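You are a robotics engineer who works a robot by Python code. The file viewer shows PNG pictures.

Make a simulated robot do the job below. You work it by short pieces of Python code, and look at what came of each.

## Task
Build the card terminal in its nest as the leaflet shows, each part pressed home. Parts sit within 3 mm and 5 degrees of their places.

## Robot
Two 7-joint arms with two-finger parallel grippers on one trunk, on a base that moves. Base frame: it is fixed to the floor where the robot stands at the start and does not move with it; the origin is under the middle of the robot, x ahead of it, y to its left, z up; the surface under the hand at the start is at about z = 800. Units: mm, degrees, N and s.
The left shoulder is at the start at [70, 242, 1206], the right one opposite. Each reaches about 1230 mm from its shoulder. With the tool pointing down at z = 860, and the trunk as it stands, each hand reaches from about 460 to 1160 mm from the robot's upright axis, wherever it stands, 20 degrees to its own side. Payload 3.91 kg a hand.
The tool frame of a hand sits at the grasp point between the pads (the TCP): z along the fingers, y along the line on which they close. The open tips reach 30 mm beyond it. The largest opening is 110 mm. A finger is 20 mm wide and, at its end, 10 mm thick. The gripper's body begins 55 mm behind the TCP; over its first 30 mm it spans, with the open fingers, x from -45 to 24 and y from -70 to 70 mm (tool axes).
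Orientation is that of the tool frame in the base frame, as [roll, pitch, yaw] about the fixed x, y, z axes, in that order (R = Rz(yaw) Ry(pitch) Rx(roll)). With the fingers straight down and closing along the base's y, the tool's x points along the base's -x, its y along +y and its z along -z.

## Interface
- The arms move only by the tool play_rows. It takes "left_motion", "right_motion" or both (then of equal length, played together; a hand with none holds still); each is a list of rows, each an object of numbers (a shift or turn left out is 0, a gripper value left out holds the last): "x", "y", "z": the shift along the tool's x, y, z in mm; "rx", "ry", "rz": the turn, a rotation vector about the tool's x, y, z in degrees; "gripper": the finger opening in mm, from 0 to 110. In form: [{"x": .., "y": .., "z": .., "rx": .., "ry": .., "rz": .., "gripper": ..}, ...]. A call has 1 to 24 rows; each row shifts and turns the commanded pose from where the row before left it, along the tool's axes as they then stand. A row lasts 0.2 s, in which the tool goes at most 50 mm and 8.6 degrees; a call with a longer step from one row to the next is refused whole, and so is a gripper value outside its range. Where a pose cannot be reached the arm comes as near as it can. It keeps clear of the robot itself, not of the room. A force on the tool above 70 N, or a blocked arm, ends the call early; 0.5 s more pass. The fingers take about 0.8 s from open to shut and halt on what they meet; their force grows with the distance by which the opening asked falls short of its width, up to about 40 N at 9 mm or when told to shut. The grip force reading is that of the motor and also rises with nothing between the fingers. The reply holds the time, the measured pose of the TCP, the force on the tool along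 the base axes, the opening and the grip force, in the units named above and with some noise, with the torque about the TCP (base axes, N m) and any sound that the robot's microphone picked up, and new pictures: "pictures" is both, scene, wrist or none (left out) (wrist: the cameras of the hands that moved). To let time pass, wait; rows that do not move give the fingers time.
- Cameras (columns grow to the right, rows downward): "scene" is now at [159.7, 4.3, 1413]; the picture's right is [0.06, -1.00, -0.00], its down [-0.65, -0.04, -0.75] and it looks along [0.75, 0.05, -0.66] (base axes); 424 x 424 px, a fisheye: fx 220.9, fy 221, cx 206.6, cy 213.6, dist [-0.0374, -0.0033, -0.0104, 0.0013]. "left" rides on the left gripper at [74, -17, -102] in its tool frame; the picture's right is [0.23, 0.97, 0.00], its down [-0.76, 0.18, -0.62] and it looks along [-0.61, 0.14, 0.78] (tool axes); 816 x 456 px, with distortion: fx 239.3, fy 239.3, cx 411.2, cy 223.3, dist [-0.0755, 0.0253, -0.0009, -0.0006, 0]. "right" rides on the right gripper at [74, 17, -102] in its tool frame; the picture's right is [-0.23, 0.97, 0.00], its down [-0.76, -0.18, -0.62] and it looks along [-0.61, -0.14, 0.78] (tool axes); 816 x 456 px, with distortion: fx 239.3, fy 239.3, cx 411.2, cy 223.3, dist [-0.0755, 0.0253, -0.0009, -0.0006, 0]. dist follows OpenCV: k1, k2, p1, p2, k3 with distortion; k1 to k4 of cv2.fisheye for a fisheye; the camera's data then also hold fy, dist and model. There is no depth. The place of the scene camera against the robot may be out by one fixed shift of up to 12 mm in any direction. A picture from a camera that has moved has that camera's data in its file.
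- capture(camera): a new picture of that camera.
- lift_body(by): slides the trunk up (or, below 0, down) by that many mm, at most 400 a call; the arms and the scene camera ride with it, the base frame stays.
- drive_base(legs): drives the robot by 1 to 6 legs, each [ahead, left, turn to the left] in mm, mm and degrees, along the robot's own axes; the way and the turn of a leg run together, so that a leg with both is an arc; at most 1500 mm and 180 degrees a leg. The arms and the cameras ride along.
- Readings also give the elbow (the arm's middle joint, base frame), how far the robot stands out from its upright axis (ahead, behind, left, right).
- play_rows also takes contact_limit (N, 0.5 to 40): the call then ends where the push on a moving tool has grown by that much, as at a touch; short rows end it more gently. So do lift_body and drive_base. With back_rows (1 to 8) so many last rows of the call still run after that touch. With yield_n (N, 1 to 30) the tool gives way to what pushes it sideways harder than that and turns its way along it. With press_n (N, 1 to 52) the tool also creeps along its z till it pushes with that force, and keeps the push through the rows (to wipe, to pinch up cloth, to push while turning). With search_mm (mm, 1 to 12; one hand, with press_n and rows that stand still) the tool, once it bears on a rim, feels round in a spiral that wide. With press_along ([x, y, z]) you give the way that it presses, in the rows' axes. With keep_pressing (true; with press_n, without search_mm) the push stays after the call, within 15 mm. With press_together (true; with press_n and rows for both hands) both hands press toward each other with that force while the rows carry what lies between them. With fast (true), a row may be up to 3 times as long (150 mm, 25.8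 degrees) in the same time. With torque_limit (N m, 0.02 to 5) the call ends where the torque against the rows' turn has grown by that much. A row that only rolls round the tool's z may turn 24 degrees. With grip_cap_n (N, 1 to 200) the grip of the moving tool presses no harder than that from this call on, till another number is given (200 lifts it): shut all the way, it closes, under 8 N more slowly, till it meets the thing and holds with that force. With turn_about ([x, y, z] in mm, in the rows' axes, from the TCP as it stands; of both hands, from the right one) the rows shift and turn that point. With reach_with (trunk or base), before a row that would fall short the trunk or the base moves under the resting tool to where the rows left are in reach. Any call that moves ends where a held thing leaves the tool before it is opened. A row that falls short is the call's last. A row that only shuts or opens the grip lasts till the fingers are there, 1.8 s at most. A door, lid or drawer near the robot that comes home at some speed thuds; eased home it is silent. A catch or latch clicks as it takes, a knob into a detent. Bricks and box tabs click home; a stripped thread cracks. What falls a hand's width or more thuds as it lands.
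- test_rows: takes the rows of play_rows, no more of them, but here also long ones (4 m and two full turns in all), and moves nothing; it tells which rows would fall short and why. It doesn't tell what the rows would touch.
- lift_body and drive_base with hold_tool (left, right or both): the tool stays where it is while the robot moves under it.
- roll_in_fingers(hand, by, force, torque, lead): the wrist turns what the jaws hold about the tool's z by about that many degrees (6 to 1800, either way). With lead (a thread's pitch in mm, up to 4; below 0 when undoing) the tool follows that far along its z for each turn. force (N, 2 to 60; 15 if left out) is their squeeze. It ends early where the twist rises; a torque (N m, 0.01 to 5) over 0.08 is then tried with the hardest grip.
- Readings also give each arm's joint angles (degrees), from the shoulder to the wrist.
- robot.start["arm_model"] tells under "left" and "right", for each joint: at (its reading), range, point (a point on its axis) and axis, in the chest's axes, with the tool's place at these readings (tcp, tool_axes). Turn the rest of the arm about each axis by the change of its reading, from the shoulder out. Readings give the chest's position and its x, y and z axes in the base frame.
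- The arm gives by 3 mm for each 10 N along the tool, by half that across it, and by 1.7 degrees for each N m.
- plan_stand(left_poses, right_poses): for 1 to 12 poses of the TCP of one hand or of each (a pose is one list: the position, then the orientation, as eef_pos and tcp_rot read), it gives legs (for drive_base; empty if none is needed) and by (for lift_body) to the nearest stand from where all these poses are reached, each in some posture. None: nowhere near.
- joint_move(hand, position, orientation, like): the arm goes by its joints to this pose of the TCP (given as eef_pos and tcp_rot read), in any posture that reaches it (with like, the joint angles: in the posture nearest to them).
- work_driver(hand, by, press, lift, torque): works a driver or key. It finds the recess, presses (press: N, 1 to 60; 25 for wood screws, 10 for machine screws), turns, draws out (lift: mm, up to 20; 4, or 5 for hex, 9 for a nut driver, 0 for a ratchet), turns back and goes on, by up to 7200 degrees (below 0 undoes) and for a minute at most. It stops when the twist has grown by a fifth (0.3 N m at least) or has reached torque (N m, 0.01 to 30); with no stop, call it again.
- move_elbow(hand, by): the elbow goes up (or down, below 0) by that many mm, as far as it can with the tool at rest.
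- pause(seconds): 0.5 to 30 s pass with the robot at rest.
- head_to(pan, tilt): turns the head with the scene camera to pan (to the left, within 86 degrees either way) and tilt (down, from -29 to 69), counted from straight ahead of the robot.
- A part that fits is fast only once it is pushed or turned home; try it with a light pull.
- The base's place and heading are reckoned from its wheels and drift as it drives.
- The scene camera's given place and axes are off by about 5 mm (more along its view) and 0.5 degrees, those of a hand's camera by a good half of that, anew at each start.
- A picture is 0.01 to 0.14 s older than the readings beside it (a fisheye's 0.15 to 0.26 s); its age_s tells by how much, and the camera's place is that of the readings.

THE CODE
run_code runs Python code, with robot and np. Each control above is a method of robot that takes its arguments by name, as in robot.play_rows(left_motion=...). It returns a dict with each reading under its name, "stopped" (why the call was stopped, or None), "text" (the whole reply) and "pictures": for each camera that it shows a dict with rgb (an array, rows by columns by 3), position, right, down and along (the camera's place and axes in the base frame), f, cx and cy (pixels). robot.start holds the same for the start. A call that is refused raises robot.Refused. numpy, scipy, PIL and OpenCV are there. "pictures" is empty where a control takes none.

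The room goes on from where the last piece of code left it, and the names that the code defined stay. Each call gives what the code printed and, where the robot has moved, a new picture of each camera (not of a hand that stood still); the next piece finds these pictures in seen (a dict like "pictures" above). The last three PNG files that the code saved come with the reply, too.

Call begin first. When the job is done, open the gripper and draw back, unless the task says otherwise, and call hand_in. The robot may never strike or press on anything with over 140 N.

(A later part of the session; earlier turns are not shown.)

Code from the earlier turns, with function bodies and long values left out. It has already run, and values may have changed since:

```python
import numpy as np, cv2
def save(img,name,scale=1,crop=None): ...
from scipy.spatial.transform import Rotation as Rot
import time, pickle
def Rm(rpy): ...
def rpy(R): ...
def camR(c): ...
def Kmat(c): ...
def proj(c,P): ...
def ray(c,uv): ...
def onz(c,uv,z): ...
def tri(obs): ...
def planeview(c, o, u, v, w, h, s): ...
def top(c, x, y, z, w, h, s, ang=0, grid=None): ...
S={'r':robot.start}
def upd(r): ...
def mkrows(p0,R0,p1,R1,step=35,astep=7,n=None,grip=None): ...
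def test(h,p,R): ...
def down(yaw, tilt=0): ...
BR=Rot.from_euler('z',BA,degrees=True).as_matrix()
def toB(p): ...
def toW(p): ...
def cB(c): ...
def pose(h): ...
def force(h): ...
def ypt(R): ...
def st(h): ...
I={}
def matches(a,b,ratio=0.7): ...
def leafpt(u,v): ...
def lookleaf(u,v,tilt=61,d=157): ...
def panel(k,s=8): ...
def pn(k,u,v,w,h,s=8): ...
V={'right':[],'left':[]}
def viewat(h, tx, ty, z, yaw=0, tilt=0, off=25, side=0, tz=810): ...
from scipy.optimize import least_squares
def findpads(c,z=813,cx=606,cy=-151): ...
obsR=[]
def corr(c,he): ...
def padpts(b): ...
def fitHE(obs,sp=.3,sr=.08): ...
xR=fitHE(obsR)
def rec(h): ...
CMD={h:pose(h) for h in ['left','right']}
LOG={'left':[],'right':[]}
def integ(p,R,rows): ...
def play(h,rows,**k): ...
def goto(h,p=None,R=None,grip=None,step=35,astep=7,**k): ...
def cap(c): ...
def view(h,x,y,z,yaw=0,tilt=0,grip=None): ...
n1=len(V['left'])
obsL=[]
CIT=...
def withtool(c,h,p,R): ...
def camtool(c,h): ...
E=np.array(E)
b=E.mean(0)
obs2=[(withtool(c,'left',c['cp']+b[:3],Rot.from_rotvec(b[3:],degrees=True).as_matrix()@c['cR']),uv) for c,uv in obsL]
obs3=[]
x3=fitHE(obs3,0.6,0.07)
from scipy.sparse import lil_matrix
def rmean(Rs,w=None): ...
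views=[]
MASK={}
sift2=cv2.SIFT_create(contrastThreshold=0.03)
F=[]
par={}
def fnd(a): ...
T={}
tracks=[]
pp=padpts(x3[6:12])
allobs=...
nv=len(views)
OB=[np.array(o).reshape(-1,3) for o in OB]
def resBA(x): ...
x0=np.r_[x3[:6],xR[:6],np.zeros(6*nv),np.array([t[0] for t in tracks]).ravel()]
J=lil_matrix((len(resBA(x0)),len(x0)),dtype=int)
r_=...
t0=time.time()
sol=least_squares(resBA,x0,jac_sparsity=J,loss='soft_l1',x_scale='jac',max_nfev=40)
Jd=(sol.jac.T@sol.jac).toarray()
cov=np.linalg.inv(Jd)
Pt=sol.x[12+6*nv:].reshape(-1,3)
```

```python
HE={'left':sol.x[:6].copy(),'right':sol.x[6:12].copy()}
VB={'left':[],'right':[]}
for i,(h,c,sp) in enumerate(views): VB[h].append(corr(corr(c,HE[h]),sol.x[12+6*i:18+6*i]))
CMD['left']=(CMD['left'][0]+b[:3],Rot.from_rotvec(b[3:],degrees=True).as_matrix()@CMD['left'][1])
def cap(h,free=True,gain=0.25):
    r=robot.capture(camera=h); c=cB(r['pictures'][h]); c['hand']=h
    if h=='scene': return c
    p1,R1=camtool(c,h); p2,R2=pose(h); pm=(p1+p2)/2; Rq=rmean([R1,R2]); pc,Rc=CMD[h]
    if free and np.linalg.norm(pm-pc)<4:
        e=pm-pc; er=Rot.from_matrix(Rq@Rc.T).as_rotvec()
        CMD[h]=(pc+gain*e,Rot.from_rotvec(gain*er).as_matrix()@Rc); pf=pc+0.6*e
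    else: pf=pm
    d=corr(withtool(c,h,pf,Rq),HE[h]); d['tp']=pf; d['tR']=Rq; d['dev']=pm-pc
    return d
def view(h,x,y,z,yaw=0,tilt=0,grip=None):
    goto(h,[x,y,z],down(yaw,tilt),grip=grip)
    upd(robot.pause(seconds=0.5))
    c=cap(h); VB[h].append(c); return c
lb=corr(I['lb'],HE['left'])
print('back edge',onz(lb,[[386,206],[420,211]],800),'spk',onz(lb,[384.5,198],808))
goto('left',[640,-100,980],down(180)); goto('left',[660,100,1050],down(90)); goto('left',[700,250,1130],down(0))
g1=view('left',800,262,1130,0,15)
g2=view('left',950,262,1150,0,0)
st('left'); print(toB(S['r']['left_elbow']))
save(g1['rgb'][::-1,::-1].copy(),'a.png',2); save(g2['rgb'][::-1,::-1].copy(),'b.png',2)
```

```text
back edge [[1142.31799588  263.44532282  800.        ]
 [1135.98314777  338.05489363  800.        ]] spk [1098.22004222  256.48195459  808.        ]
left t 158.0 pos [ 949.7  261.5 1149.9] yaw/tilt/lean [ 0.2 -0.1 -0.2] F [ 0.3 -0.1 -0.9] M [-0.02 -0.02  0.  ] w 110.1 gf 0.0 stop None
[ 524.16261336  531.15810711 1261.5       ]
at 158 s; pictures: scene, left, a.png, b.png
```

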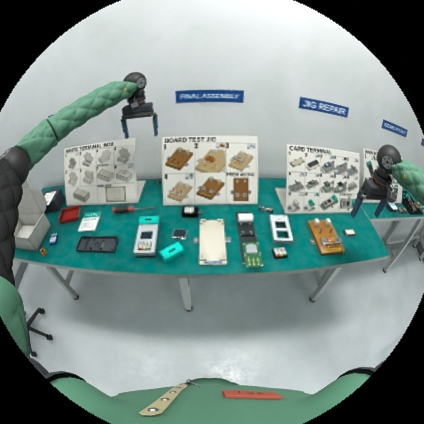

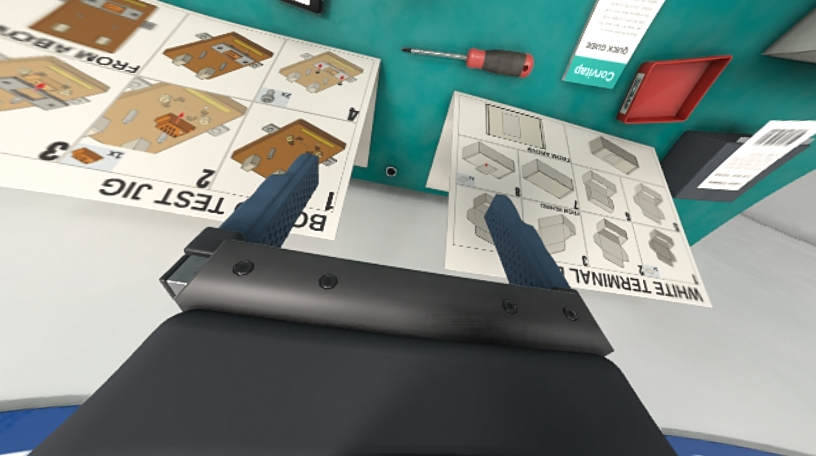

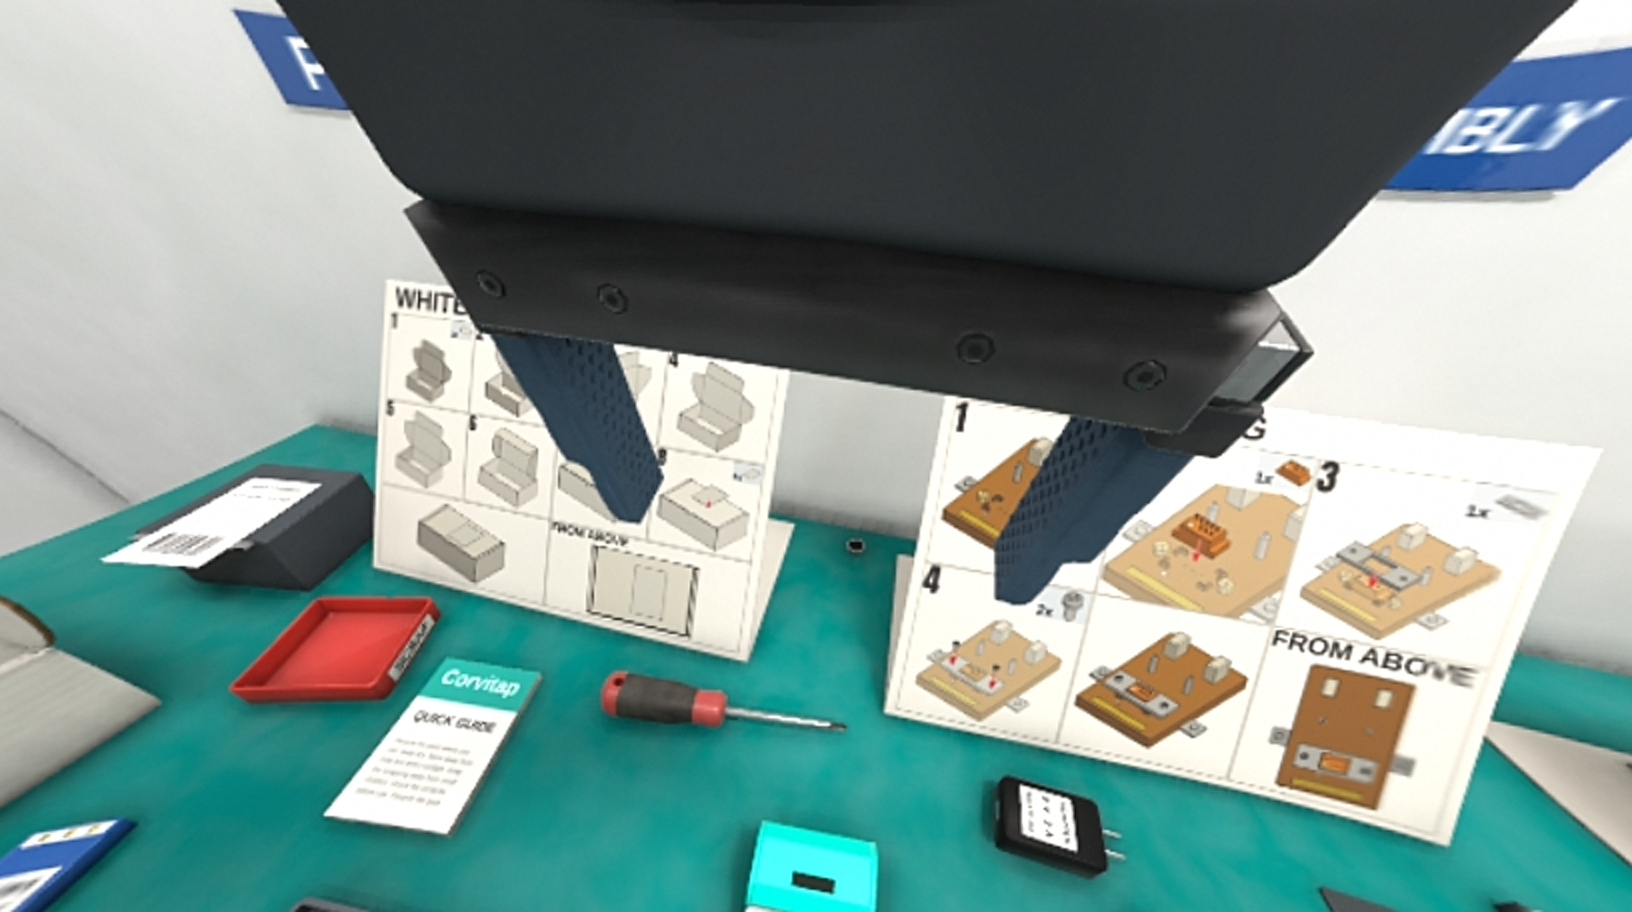

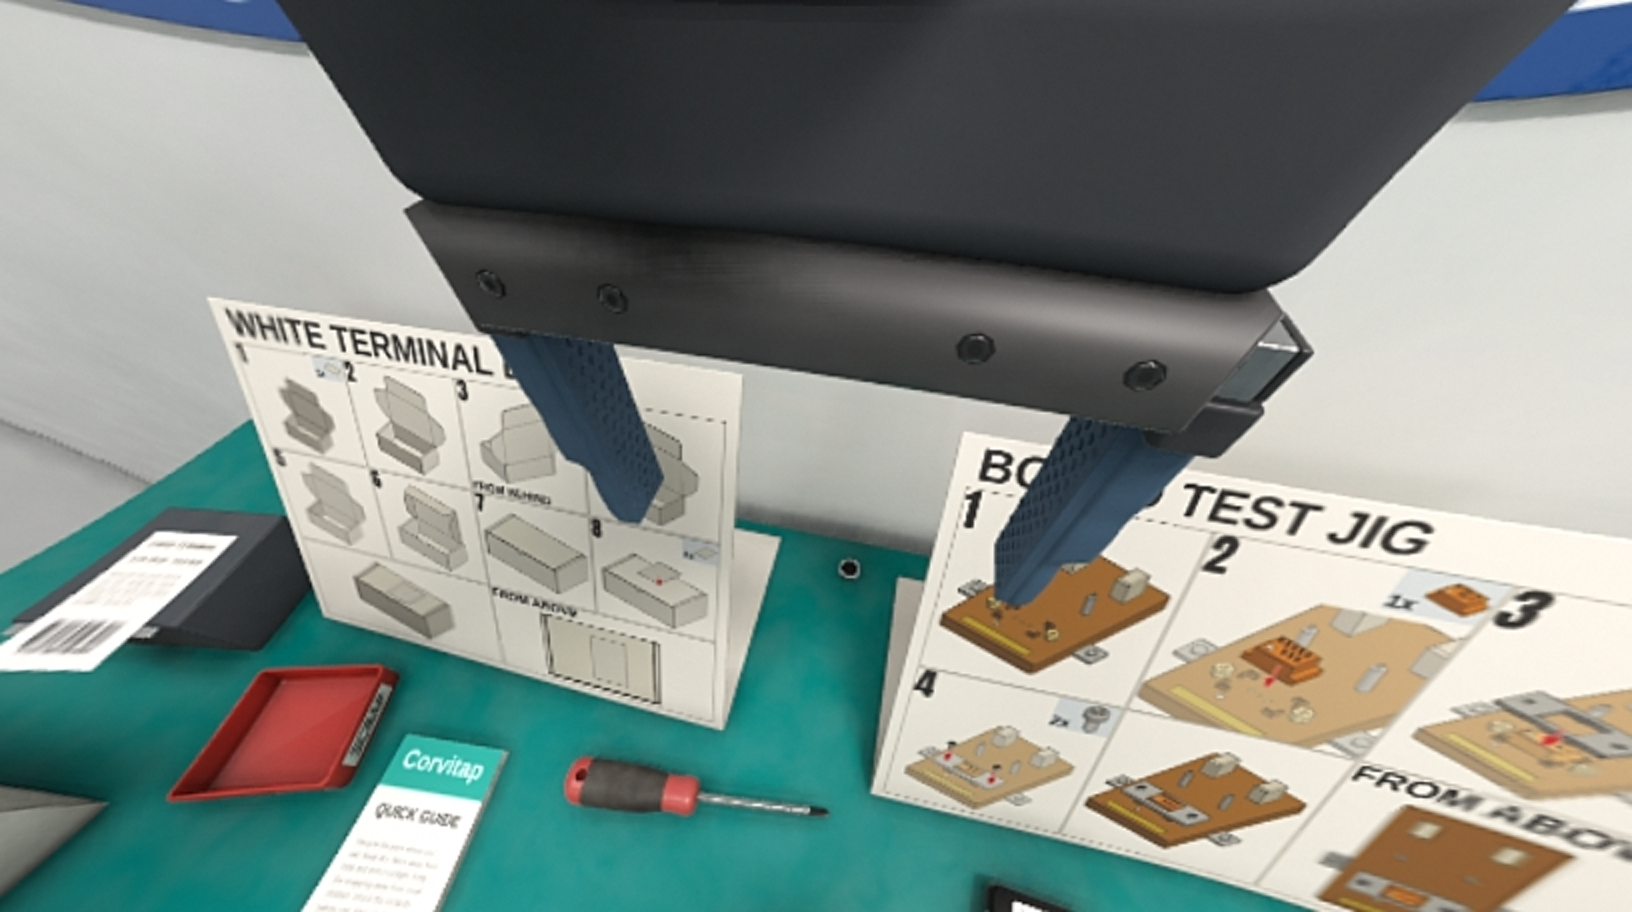

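```python
def fl(X,Y): return (815.25-X/2,455.25-Y/2)
for name,o in dict(spk=[(lb,(863,513)),(g1,(855.5,545)),(g2,(849.5,568))],
   packBot=[(lb,(732,621)),(g1,(747,661)),(g2,(724,729))],
   packBack=[(lb,(791,492)),(g1,(795,523)),(g2,(779,537))],
   jigBot=[(lb,(910,683)),(g1,(884,712)),(g2,(871,793))],
   jigBack=[(lb,(912,527)),(g1,(898,555)),(g2,(897,577))],
   packTopL=[(lb,(352,182)),(g1,(387,280)),(g2,(209,297))]).items():
    p,e=tri([(c,fl(*q)) for c,q in o]); print(name,np.round(p,1),np.round(np.abs(e).max(),1))
print(tri([(g2,fl(742,375)),(I['s1'],(407/3,411/3))]))
print(tri([(g2,fl(963,433)),(I['s1'],(487/3,408/3))]))
print(onz(g2,[fl(800,533),fl(900,550)],800))
goto('left',[700,262,1130],down(0))
# look at the left gripper with the right camera
goto('left',[700,100,1050],down(0),grip=40)
goto('right',[700,-250,1080],down(0)); 
print(test('right',[700,-160,1120],down(60,60)))
```

```text
spk [1097.3  254.9  810. ] 0.4
packBot [928.  330.2 804.9] 0.3
packBack [1117.   333.1  806.5] 0.6
jigBot [911.6 202.7 804.5] 0.5
jigBack [1103.   205.   801.5] 0.4
packTopL [1070.5  752.7 1064.4] 0.7
(array([1113.30804101,  344.86583821, 1031.81789543]), [array([-3.4, -0.2]), array([-1. ,  0.1])])
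(array([1084.35069632,  200.53077518, 1039.9061123 ]), [array([ 0.9, -0.5]), array([ 0.2, -0.2])])
[[1131.22108809  314.89775822  800.        ]
 [1135.81568568  206.47580152  800.        ]]
every row is in reach
at 166 s; pictures: scene, right, left
```

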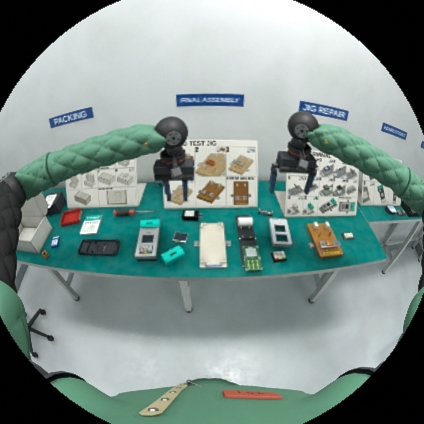

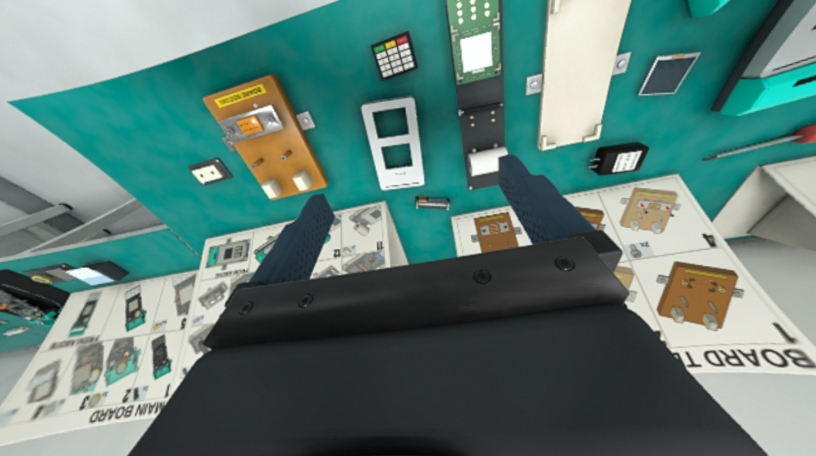

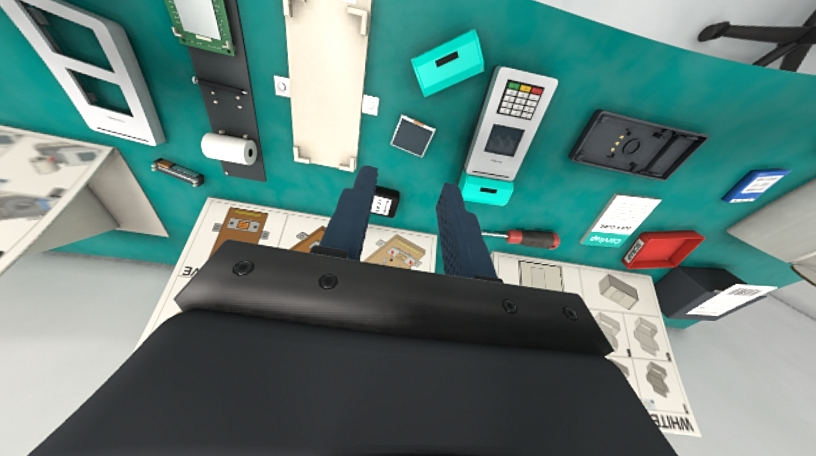

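```python
print(test('right',[700,-130,1170],down(80,72)))
goto('right',[700,-130,1170],down(80,72)); st('right')
upd(robot.pause(seconds=0.5)); cr=cap('right')
def gridview(c,o,u,v,w,h,s,g=20,lab=('','')):
    im=planeview(c,o,u,v,w,h,s).copy(); H,W=im.shape[:2]
    for a in np.arange(-(w//2//g)*g,w/2,g):
        for b_ in np.arange(-(h//2//g)*g,h/2,g):
            cv2.drawMarker(im,(int(W/2+a*s),int(H/2+b_*s)),(255,0,255),cv2.MARKER_CROSS,5,1)
        cv2.putText(im,f'{a:.0f}',(int(W/2+a*s)-10,12),0,0.4,(255,0,0),1,cv2.LINE_AA)
    for b_ in np.arange(-(h//2//g)*g,h/2,g): cv2.putText(im,f'{b_:.0f}',(2,int(H/2+b_*s)+4),0,0.4,(255,0,0),1,cv2.LINE_AA)
    return im
GV=[]
for yaw in [0,90]:
    goto('left',[700,100,1050],down(yaw)); upd(robot.pause(seconds=0.5)); cr=cap('right'); GV.append((cr,)+pose('left'))
save(np.hstack([gridview(c,p+[0,0,100],np.array([1.,0,0]),np.array([0,0,-1.]),260,320,3) for c,p,R in GV]),'a.png')
print(GV[0][0]['position'])
```

```text
right hand would fall short: row 6, 7, 8 (row 6: joint 7 at its end (1 is at the shoulder); short by 10.0 mm and 7.0 degrees; another posture of the arm reaches the last pose; with reach_with the robot looks for a place from which the rows are in reach)
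off by [ -1.4 -37.9 -27.3]
right t 168.5 pos [ 698.6 -167.9 1142.7] yaw/tilt/lean [42.4 49.3 17.6] F [ 0.5 -0.4  0.2] M [-0.02 -0.04  0.01] w 110.1 gf 0.1 stop None
   > right hand out of reach, approached as far as the arm can: row 11 (row 11: joint 7 at its end (1 is at the shoulder); short by 8.0 mm and 5.0 degrees)
   > right joints allow a turn about the tool's z of: [340.0, 0.0]
[ 613.94686795 -264.33204867 1154.22529704]
at 174 s; pictures: scene, right, left, a.png
```

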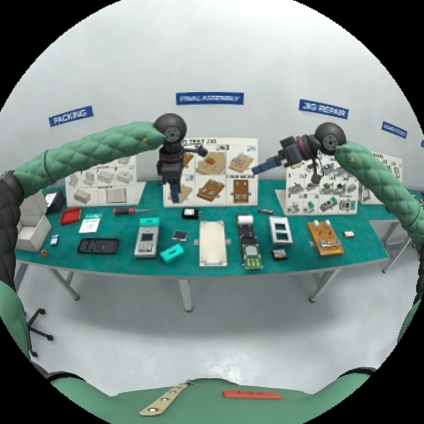

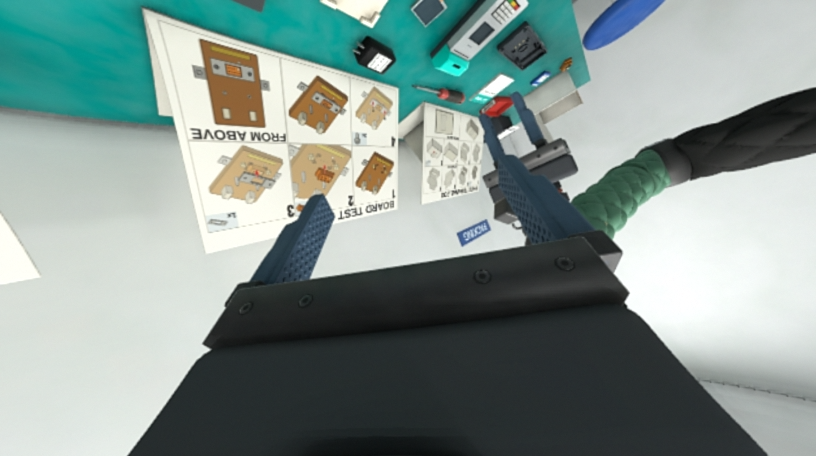

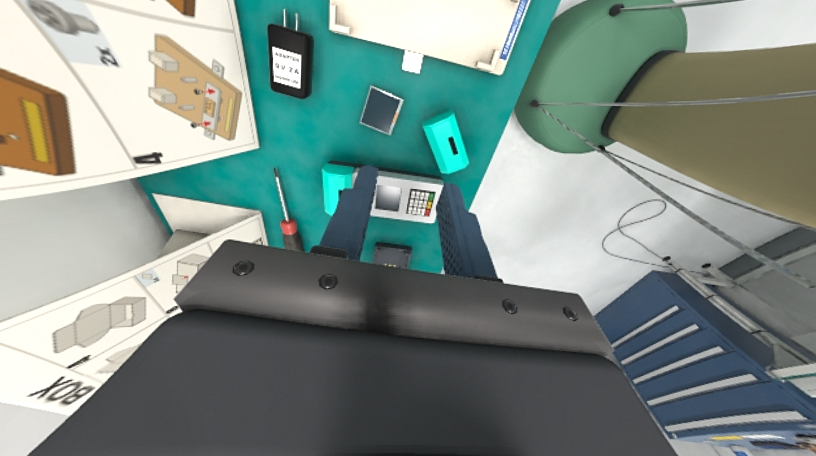

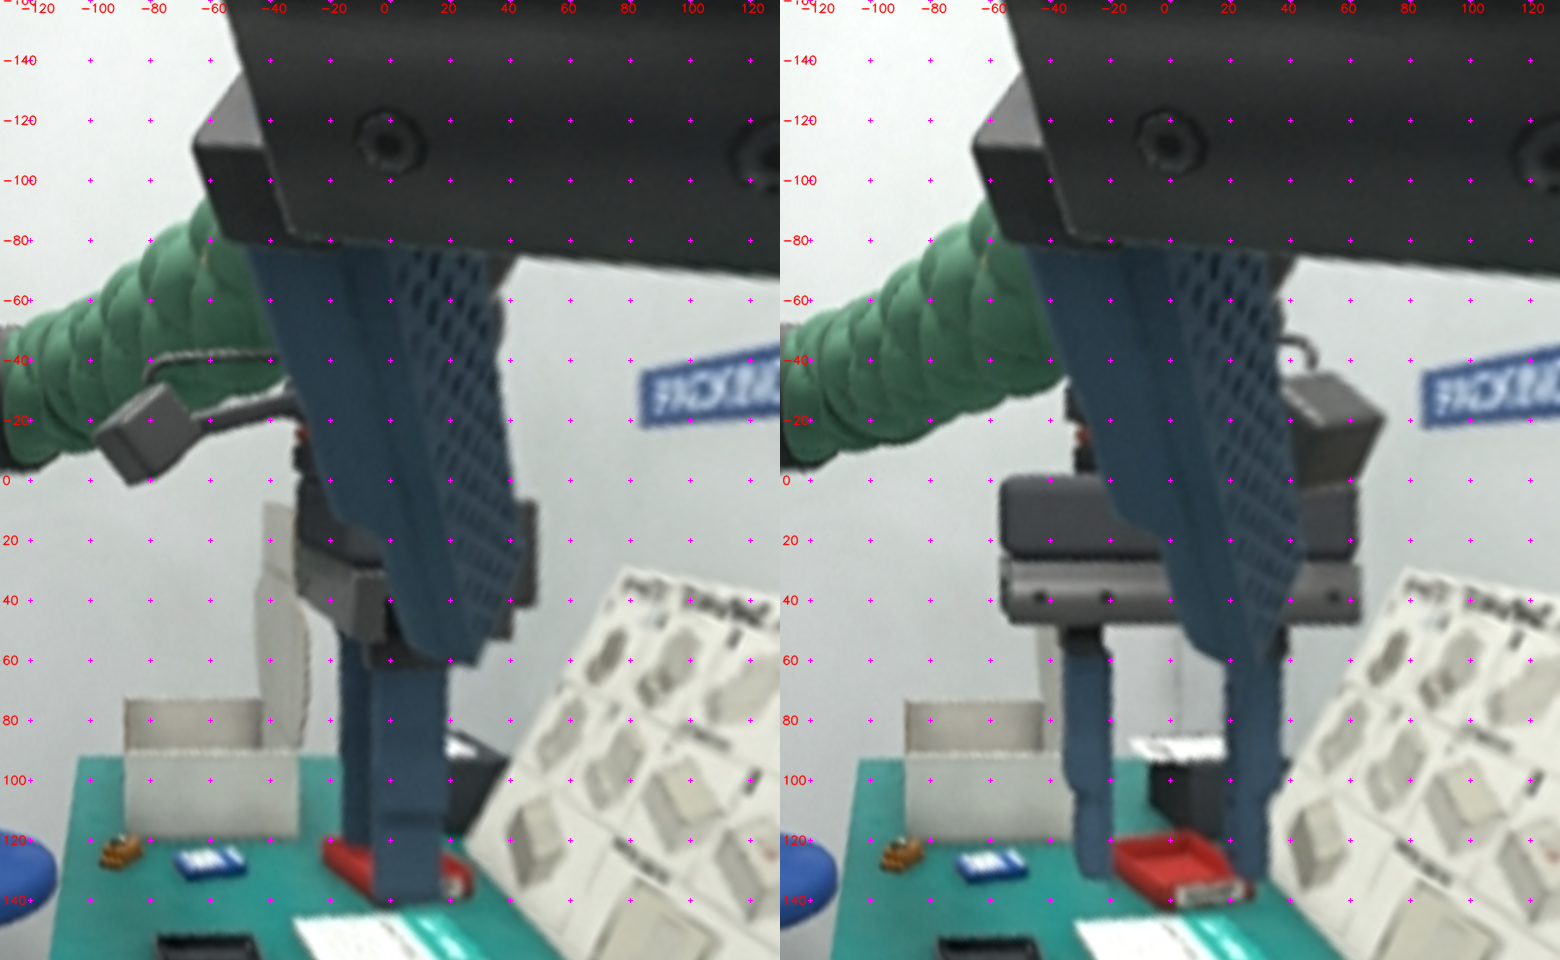

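```python
def goto(h,p=None,R=None,grip=None,step=35,astep=7,chk=True,**k):
    p0,R0=CMD[h]
    rows=mkrows(p0,R0,p0 if p is None else p,R0 if R is None else R,step,astep,grip=grip)
    if chk:
        t=robot.test_rows(**{h+'_motion':rows if len(rows)<=24 else mkrows(p0,R0,p0 if p is None else p,R0 if R is None else R,n=24)})['text']
        assert 'every row is in reach' in t,t
    return play(h,rows,**k)
goto('right',[690,-190,1150],down(35,50))
goto('right',[650,-170,1170],down(35,68)); st('right')
upd(robot.pause(seconds=0.5)); cr=cap('right')
cp=cr['position']; d=np.array([np.cos(np.radians(35)),np.sin(np.radians(35)),0]); tgt=cp+d*330; print(cp,tgt)
uu=np.array([d[1],-d[0],0])
GV=[]
for yaw in [35,125]:
    goto('left',[tgt[0],tgt[1],930],down(yaw)); upd(robot.pause(seconds=0.5)); cr=cap('right'); GV.append((cr,)+pose('left'))
save(np.hstack([gridview(c,p+[0,0,100],uu,np.array([0,0,-1.]),260,320,3) for c,p,R in GV]),'a.png')
```

```text
right t 176.9 pos [ 651.3 -170.  1168.7] yaw/tilt/lean [34.5 68.2  0.4] F [ 0.7 -0.2  0.3] M [ 0.01 -0.   -0.01] w 110.1 gf 0.1 stop None
   > right joints allow a turn about the tool's z of: [320.0, -50.0]
[ 538.24732764 -226.02213675 1139.31116019] [ 808.56750226  -36.74191275 1139.31116019]
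at 183 s; pictures: scene, right, left, a.png
```

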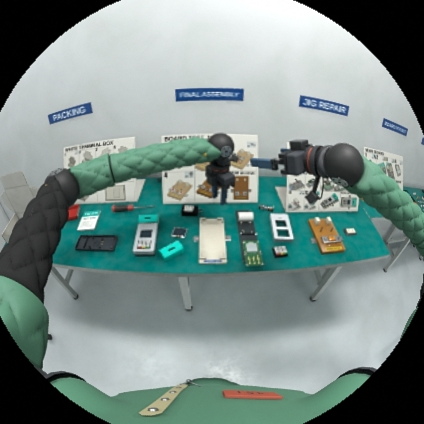

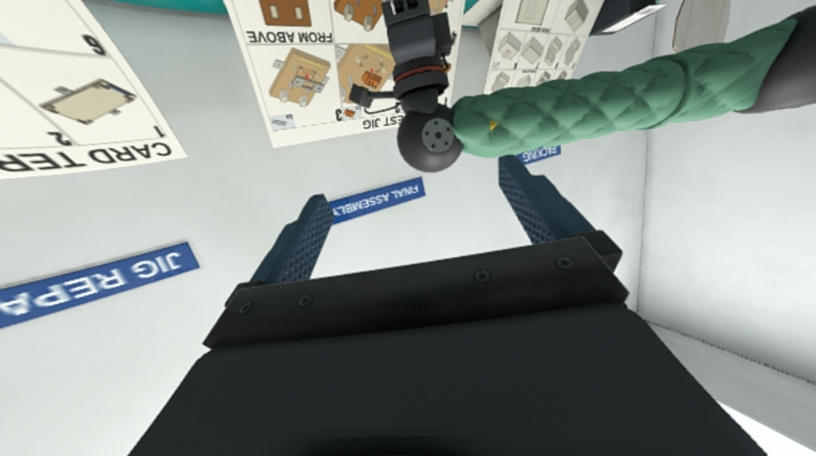

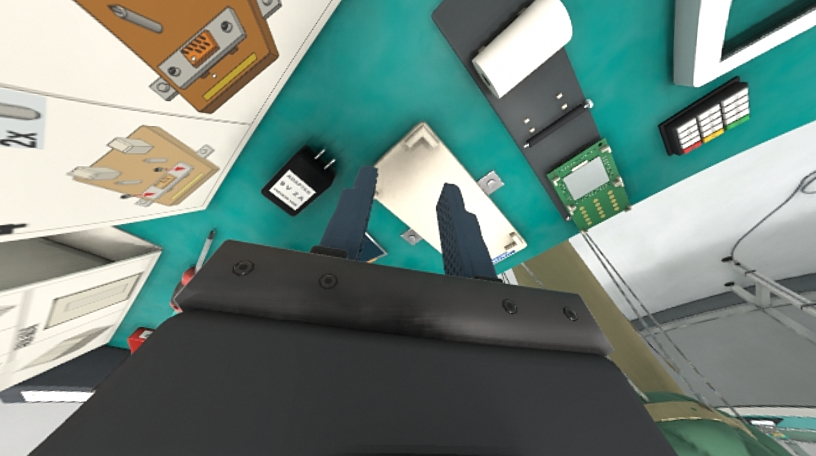

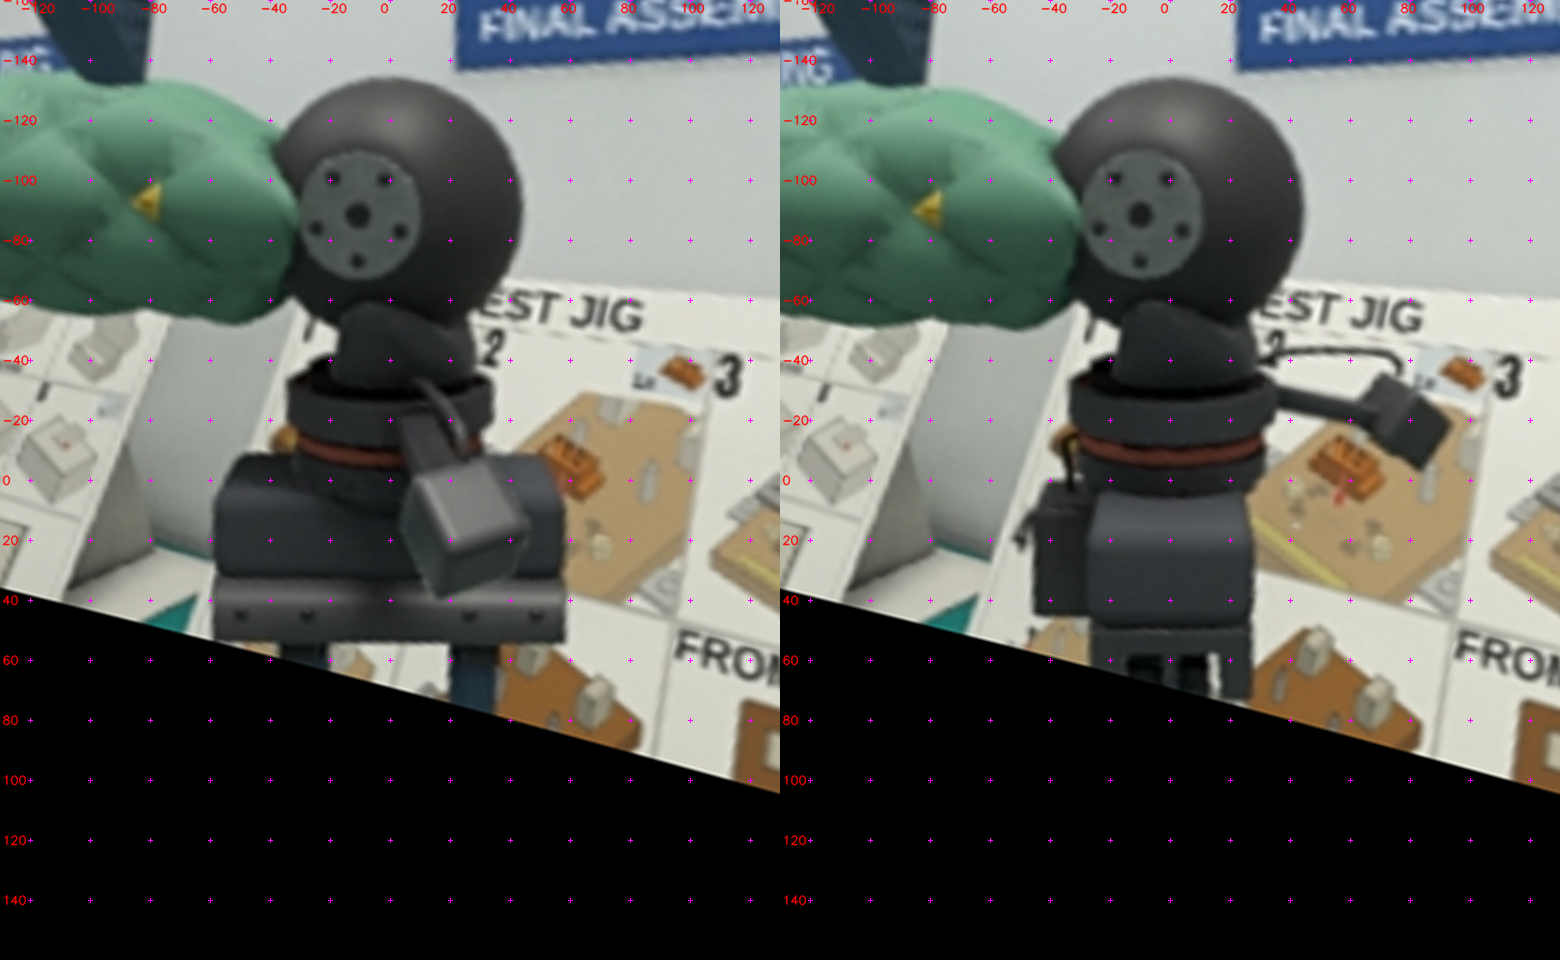

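```python
goto('right',[600,-330,1150],down(0,30)); goto('right',[620,-430,1050],down(0))
def meanF(h,t=0.5):
    upd(robot.pause(seconds=t)); return force(h)
def mom(h): return BR.T@np.array(S['r'][h+'_moment'])
def sounds():
    return [l for l in S['r']['text'].split('\n') if l and not any(l.startswith(k) for k in ['time','left_','right_','trunk travel','robot x','stands out','chest','head pan','left joints','right joints'])]
def creep(h,zend,step=1.0,fmax=5,verbose=True,F0=None):
    # straight down in small steps, stop at fmax
    if F0 is None: F0=meanF(h)
    out=[]
    while CMD[h][0][2]>zend+1e-6:
        p,R=CMD[h]; dz=min(step,p[2]-zend); t=R.T@np.array([0,0,-dz])
        rows=[dict(x=float(t[0]),y=float(t[1]),z=float(t[2])),dict(x=0),dict(x=0),dict(x=0)]
        r=upd(robot.play_rows(**{h+'_motion':rows})); CMD[h]=integ(p,R,rows)
        F=force(h)-F0; out.append(np.r_[CMD[h][0][2],F,mom(h),pose(h)[0][2]])
        if verbose and (np.linalg.norm(F)>0.8 or sounds()): print('z %.1f read %.1f F'%(CMD[h][0][2],pose(h)[0][2]),np.round(F,1),'M',np.round(mom(h),2),'w',r[h+'_grip_width'],sounds() or '')
        if r['stopped'] or F[2]>fmax or np.hypot(F[0],F[1])>max(8,fmax): break
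    return np.array(out)
goto('left',[700,200,950],down(0)); 
view('left',592,320,900,0,grip=0)
view('left',592,320,840,0)
for i in range(3): view('left',592,320,838-i,0)
o=creep('left',822,1,6); st('left')
goto('left',[592,320,900],grip=110)
```

```text
z 833.0 read 834.3 F [-0.2 -0.5 -0.7] M [-0.01 -0.    0.01] w 0.1 
z 830.0 read 831.4 F [-0.9 -0.5  0.1] M [0.   0.01 0.01] w 0.1 
z 829.0 read 831.3 F [-2.7 -1.6  2.6] M [0.03 0.03 0.01] w 0.1 
z 828.0 read 831.3 F [-1.9 -0.3  2.8] M [0.02 0.04 0.06] w 0.1 
z 827.0 read 831.3 F [-1.3  1.3  5.8] M [0.09 0.03 0.02] w 0.1 
z 826.0 read 831.3 F [-0.8  0.5  7.8] M [ 0.01 -0.    0.03] w 0.1 
left t 208.0 pos [592.6 320.1 831.3] yaw/tilt/lean [ 0.  -0.  -0.2] F [-0.7  0.6  8. ] M [ 0.01 -0.    0.03] w 0.1 gf 30.6 stop None
   > left joints allow a turn about the tool's z of: [50.0, -290.0]
at 209 s; pictures: scene, right, left
```

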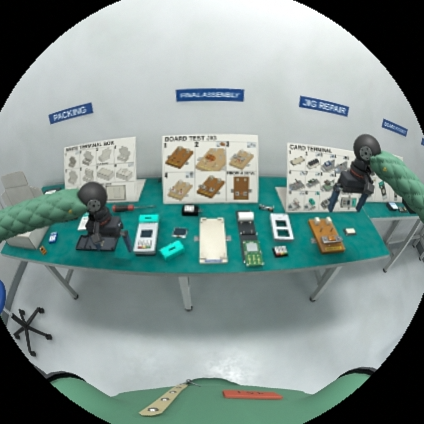

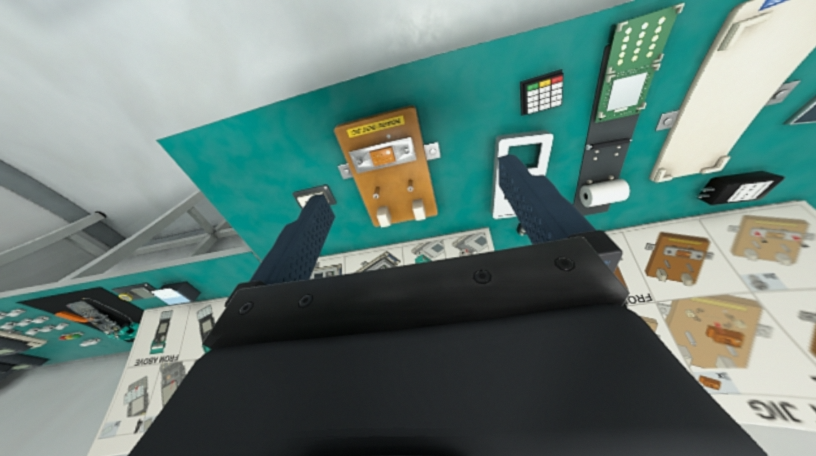

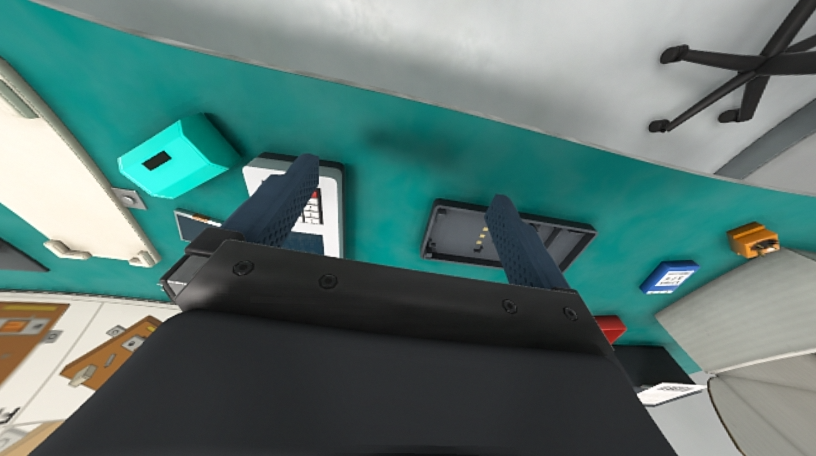

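```python
SH=[];NE=[]
goto('left',[650,450,900])
for a in [(690,500,868,0),(690,400,868,0),(672,420,868,90),(672,530,868,90),(645,450,868,180),(690,450,880,180,25)]:
    SH.append(view('left',*a))
goto('left',[672,450,930],down(90)); goto('left',[680,-5,930],down(0))
for a in [(660,-5,875,0),(820,-5,875,0),(790,10,885,90),(630,10,885,90),(600,-5,875,180),(760,-5,875,180)]:
    NE.append(view('left',*a))
goto('left',[700,-5,930],down(90))
def edgefit(cams,model,x0,rng=2.0,iters=3,spacing=1.5,sig=0.35,prior=None,verbose=True,minG=4,viewshift=0.3):
    # model(x)-> list of (P0,P1,polarity) 3D segments ; polarity: +1 brighter on the left of P0->P1 (seen from above), -1 darker, 0 any
    x=np.array(x0,float); nx=len(x); sh=np.zeros((len(cams),3))
    def samples(x,ns=None):
        segs=model(x); Ps=[];Ns=[];pol=[];n_=[]
        for k,s_ in enumerate(segs):
            a,b_=np.array(s_[0],float),np.array(s_[1],float); Lg=np.linalg.norm(b_-a)
            n=ns[k] if ns else max(2,int(Lg/spacing)); n_.append(n)
            t=(np.arange(n)+.5)/n; Ps.append(a+t[:,None]*(b_-a)); d=(b_-a)/Lg; Ns.append(np.tile([-d[1],d[0],0],(n,1))); pol+= [s_[2] if len(s_)>2 else 0]*n
        return np.vstack(Ps),np.vstack(Ns),np.array(pol),n_
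    for it in range(iters):
        Ps,Ns,pol,ns=samples(x); meas=[]
        r_=rng if it==0 else max(rng*0.6**it,0.8)
        off=np.arange(-r_-0.6,r_+0.61,0.1)
        for ci,c in enumerate(cams):
            uv=proj(c,(Ps+sh[ci])[:,None]+off[None,:,None]*Ns[:,None]).astype(np.float32)
            im=np.log(c['rgb'].astype(np.float32)+25)*60
            pr=cv2.remap(im,uv[...,0],uv[...,1],cv2.INTER_CUBIC); ok=cv2.remap(c.get('mask',MASK[c['hand']]),uv[...,0],uv[...,1],cv2.INTER_NEAREST).min(1)>0
            from scipy.ndimage import gaussian_filter1d as gf
            g=gf(gf(pr,sig*10,axis=1,order=1),1.0,axis=0)*10
            gs=np.where(pol[:,None]==0,np.linalg.norm(g,axis=2)/1.73,g.mean(2)*pol[:,None])[:,6:-6]
            j=gs.argmax(1); m=gs.max(1); ok&=(m>minG)&(j>0)&(j<gs.shape[1]-1)
            idx=np.where(ok)[0]; Q=Ps[idx]+sh[ci]+off[6:-6][j[idx]][:,None]*Ns[idx]
            meas.append((idx,Q-c['position']))
        def res(y):
            P2,N2,_,_=samples(y[:nx],ns); out=[]
            for ci,c in enumerate(cams):
                idx,d=meas[ci]; s_=y[nx+3*ci:nx+3*ci+3]; Pq=P2[idx]+s_
                q=c['position']+d*((Pq[:,2]-c['position'][2])/d[:,2])[:,None]
                out.append(((q-Pq)*N2[idx]).sum(1)/0.3); out.append(s_/max(viewshift,1e-3)*3)
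            if prior is not None: out.append((y[:nx]-np.array(x0))/np.array(prior)*3)
            return np.concatenate(out)
        s_=least_squares(res,np.r_[x,sh.ravel()],loss='soft_l1'); x=s_.x[:nx]; sh=s_.x[nx:].reshape(-1,3)
    if verbose: print('fit',np.round(x,2),'n',[len(m[0]) for m in meas],'med res mm %.2f'%(np.median(np.abs(s_.fun))*0.3),'shift',np.round(np.abs(sh).max(0),2))
    return x
def T2(cx,cy,yaw,z=0):
    a=np.radians(yaw); R=np.array([[np.cos(a),-np.sin(a),0],[np.sin(a),np.cos(a),0],[0,0,1]])
    return lambda *p: R@np.array(p,float)+[cx,cy,z]
def rect(cx,cy,yaw,lx,ly,z,pol=0,m=3,sides='fblr'):
    # ccw, so 'left' is inside; pol=+1 means brighter inside
    T=T2(cx,cy,yaw); a,b_=lx/2,ly/2
    d={'f':(T(a,-b_+m,z),T(a,b_-m,z),pol),'l':(T(a-m,b_,z),T(-a+m,b_,z),pol),'b':(T(-a,b_-m,z),T(-a,-b_+m,z),pol),'r':(T(-a+m,-b_,z),T(a-m,-b_,z),pol)}
    return [d[k] for k in sides]
def topov(c,x,y,z,w,h,s,segs=(),ang=0,col=(255,0,0),ticks=10):
    im=top(c,x,y,z,w,h,s,ang); H,W=im.shape[:2]; a=np.radians(ang); f=np.array([np.cos(a),np.sin(a),0]); r=np.array([np.sin(a),-np.cos(a),0])
    for sg in segs:
        q=[]
        for Pq in sg[:2]:
            d=np.array(Pq,float)-c['position']; Q=c['position']+d*(z-c['position'][2])/d[2]-[x,y,z]
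            q.append((int(round((W/2+Q@r*s)*16)),int(round((H/2-Q@f*s)*16))))
        cv2.line(im,q[0],q[1],sg[3] if len(sg)>3 else col,1,cv2.LINE_AA,4)
    if ticks:
        for t in np.arange(-(w//2//ticks)*ticks,w/2,ticks): cv2.line(im,(int(W/2-t*s),0),(int(W/2-t*s),6),(255,255,0)); cv2.putText(im,f'{t:.0f}',(int(W/2-t*s)-8,18),0,0.35,(255,255,0),1,cv2.LINE_AA)
        for t in np.arange(-(h//2//ticks)*ticks,h/2,ticks): cv2.line(im,(0,int(H/2-t*s)),(6,int(H/2-t*s)),(255,255,0)); cv2.putText(im,f'{t:.0f}',(8,int(H/2-t*s)+4),0,0.35,(255,255,0),1,cv2.LINE_AA)
    return im
save(np.hstack([topov(c,674,453,813,90,200,5.5,ang=92.5) for c in SH[:3]]),'a.png')
save(np.hstack([topov(c,674,453,813,90,200,5.5,ang=92.5) for c in SH[3:]]),'b.png')
save(np.vstack([np.hstack([topov(NE[i],620,-14,808,110,70,5) for i in (0,3,4)]),np.hstack([topov(NE[i],795,-14,808,110,70,5) for i in (1,2,5)])]),'c.png')
```

```text
at 249 s; pictures: scene, left, a.png, b.png, c.png
```

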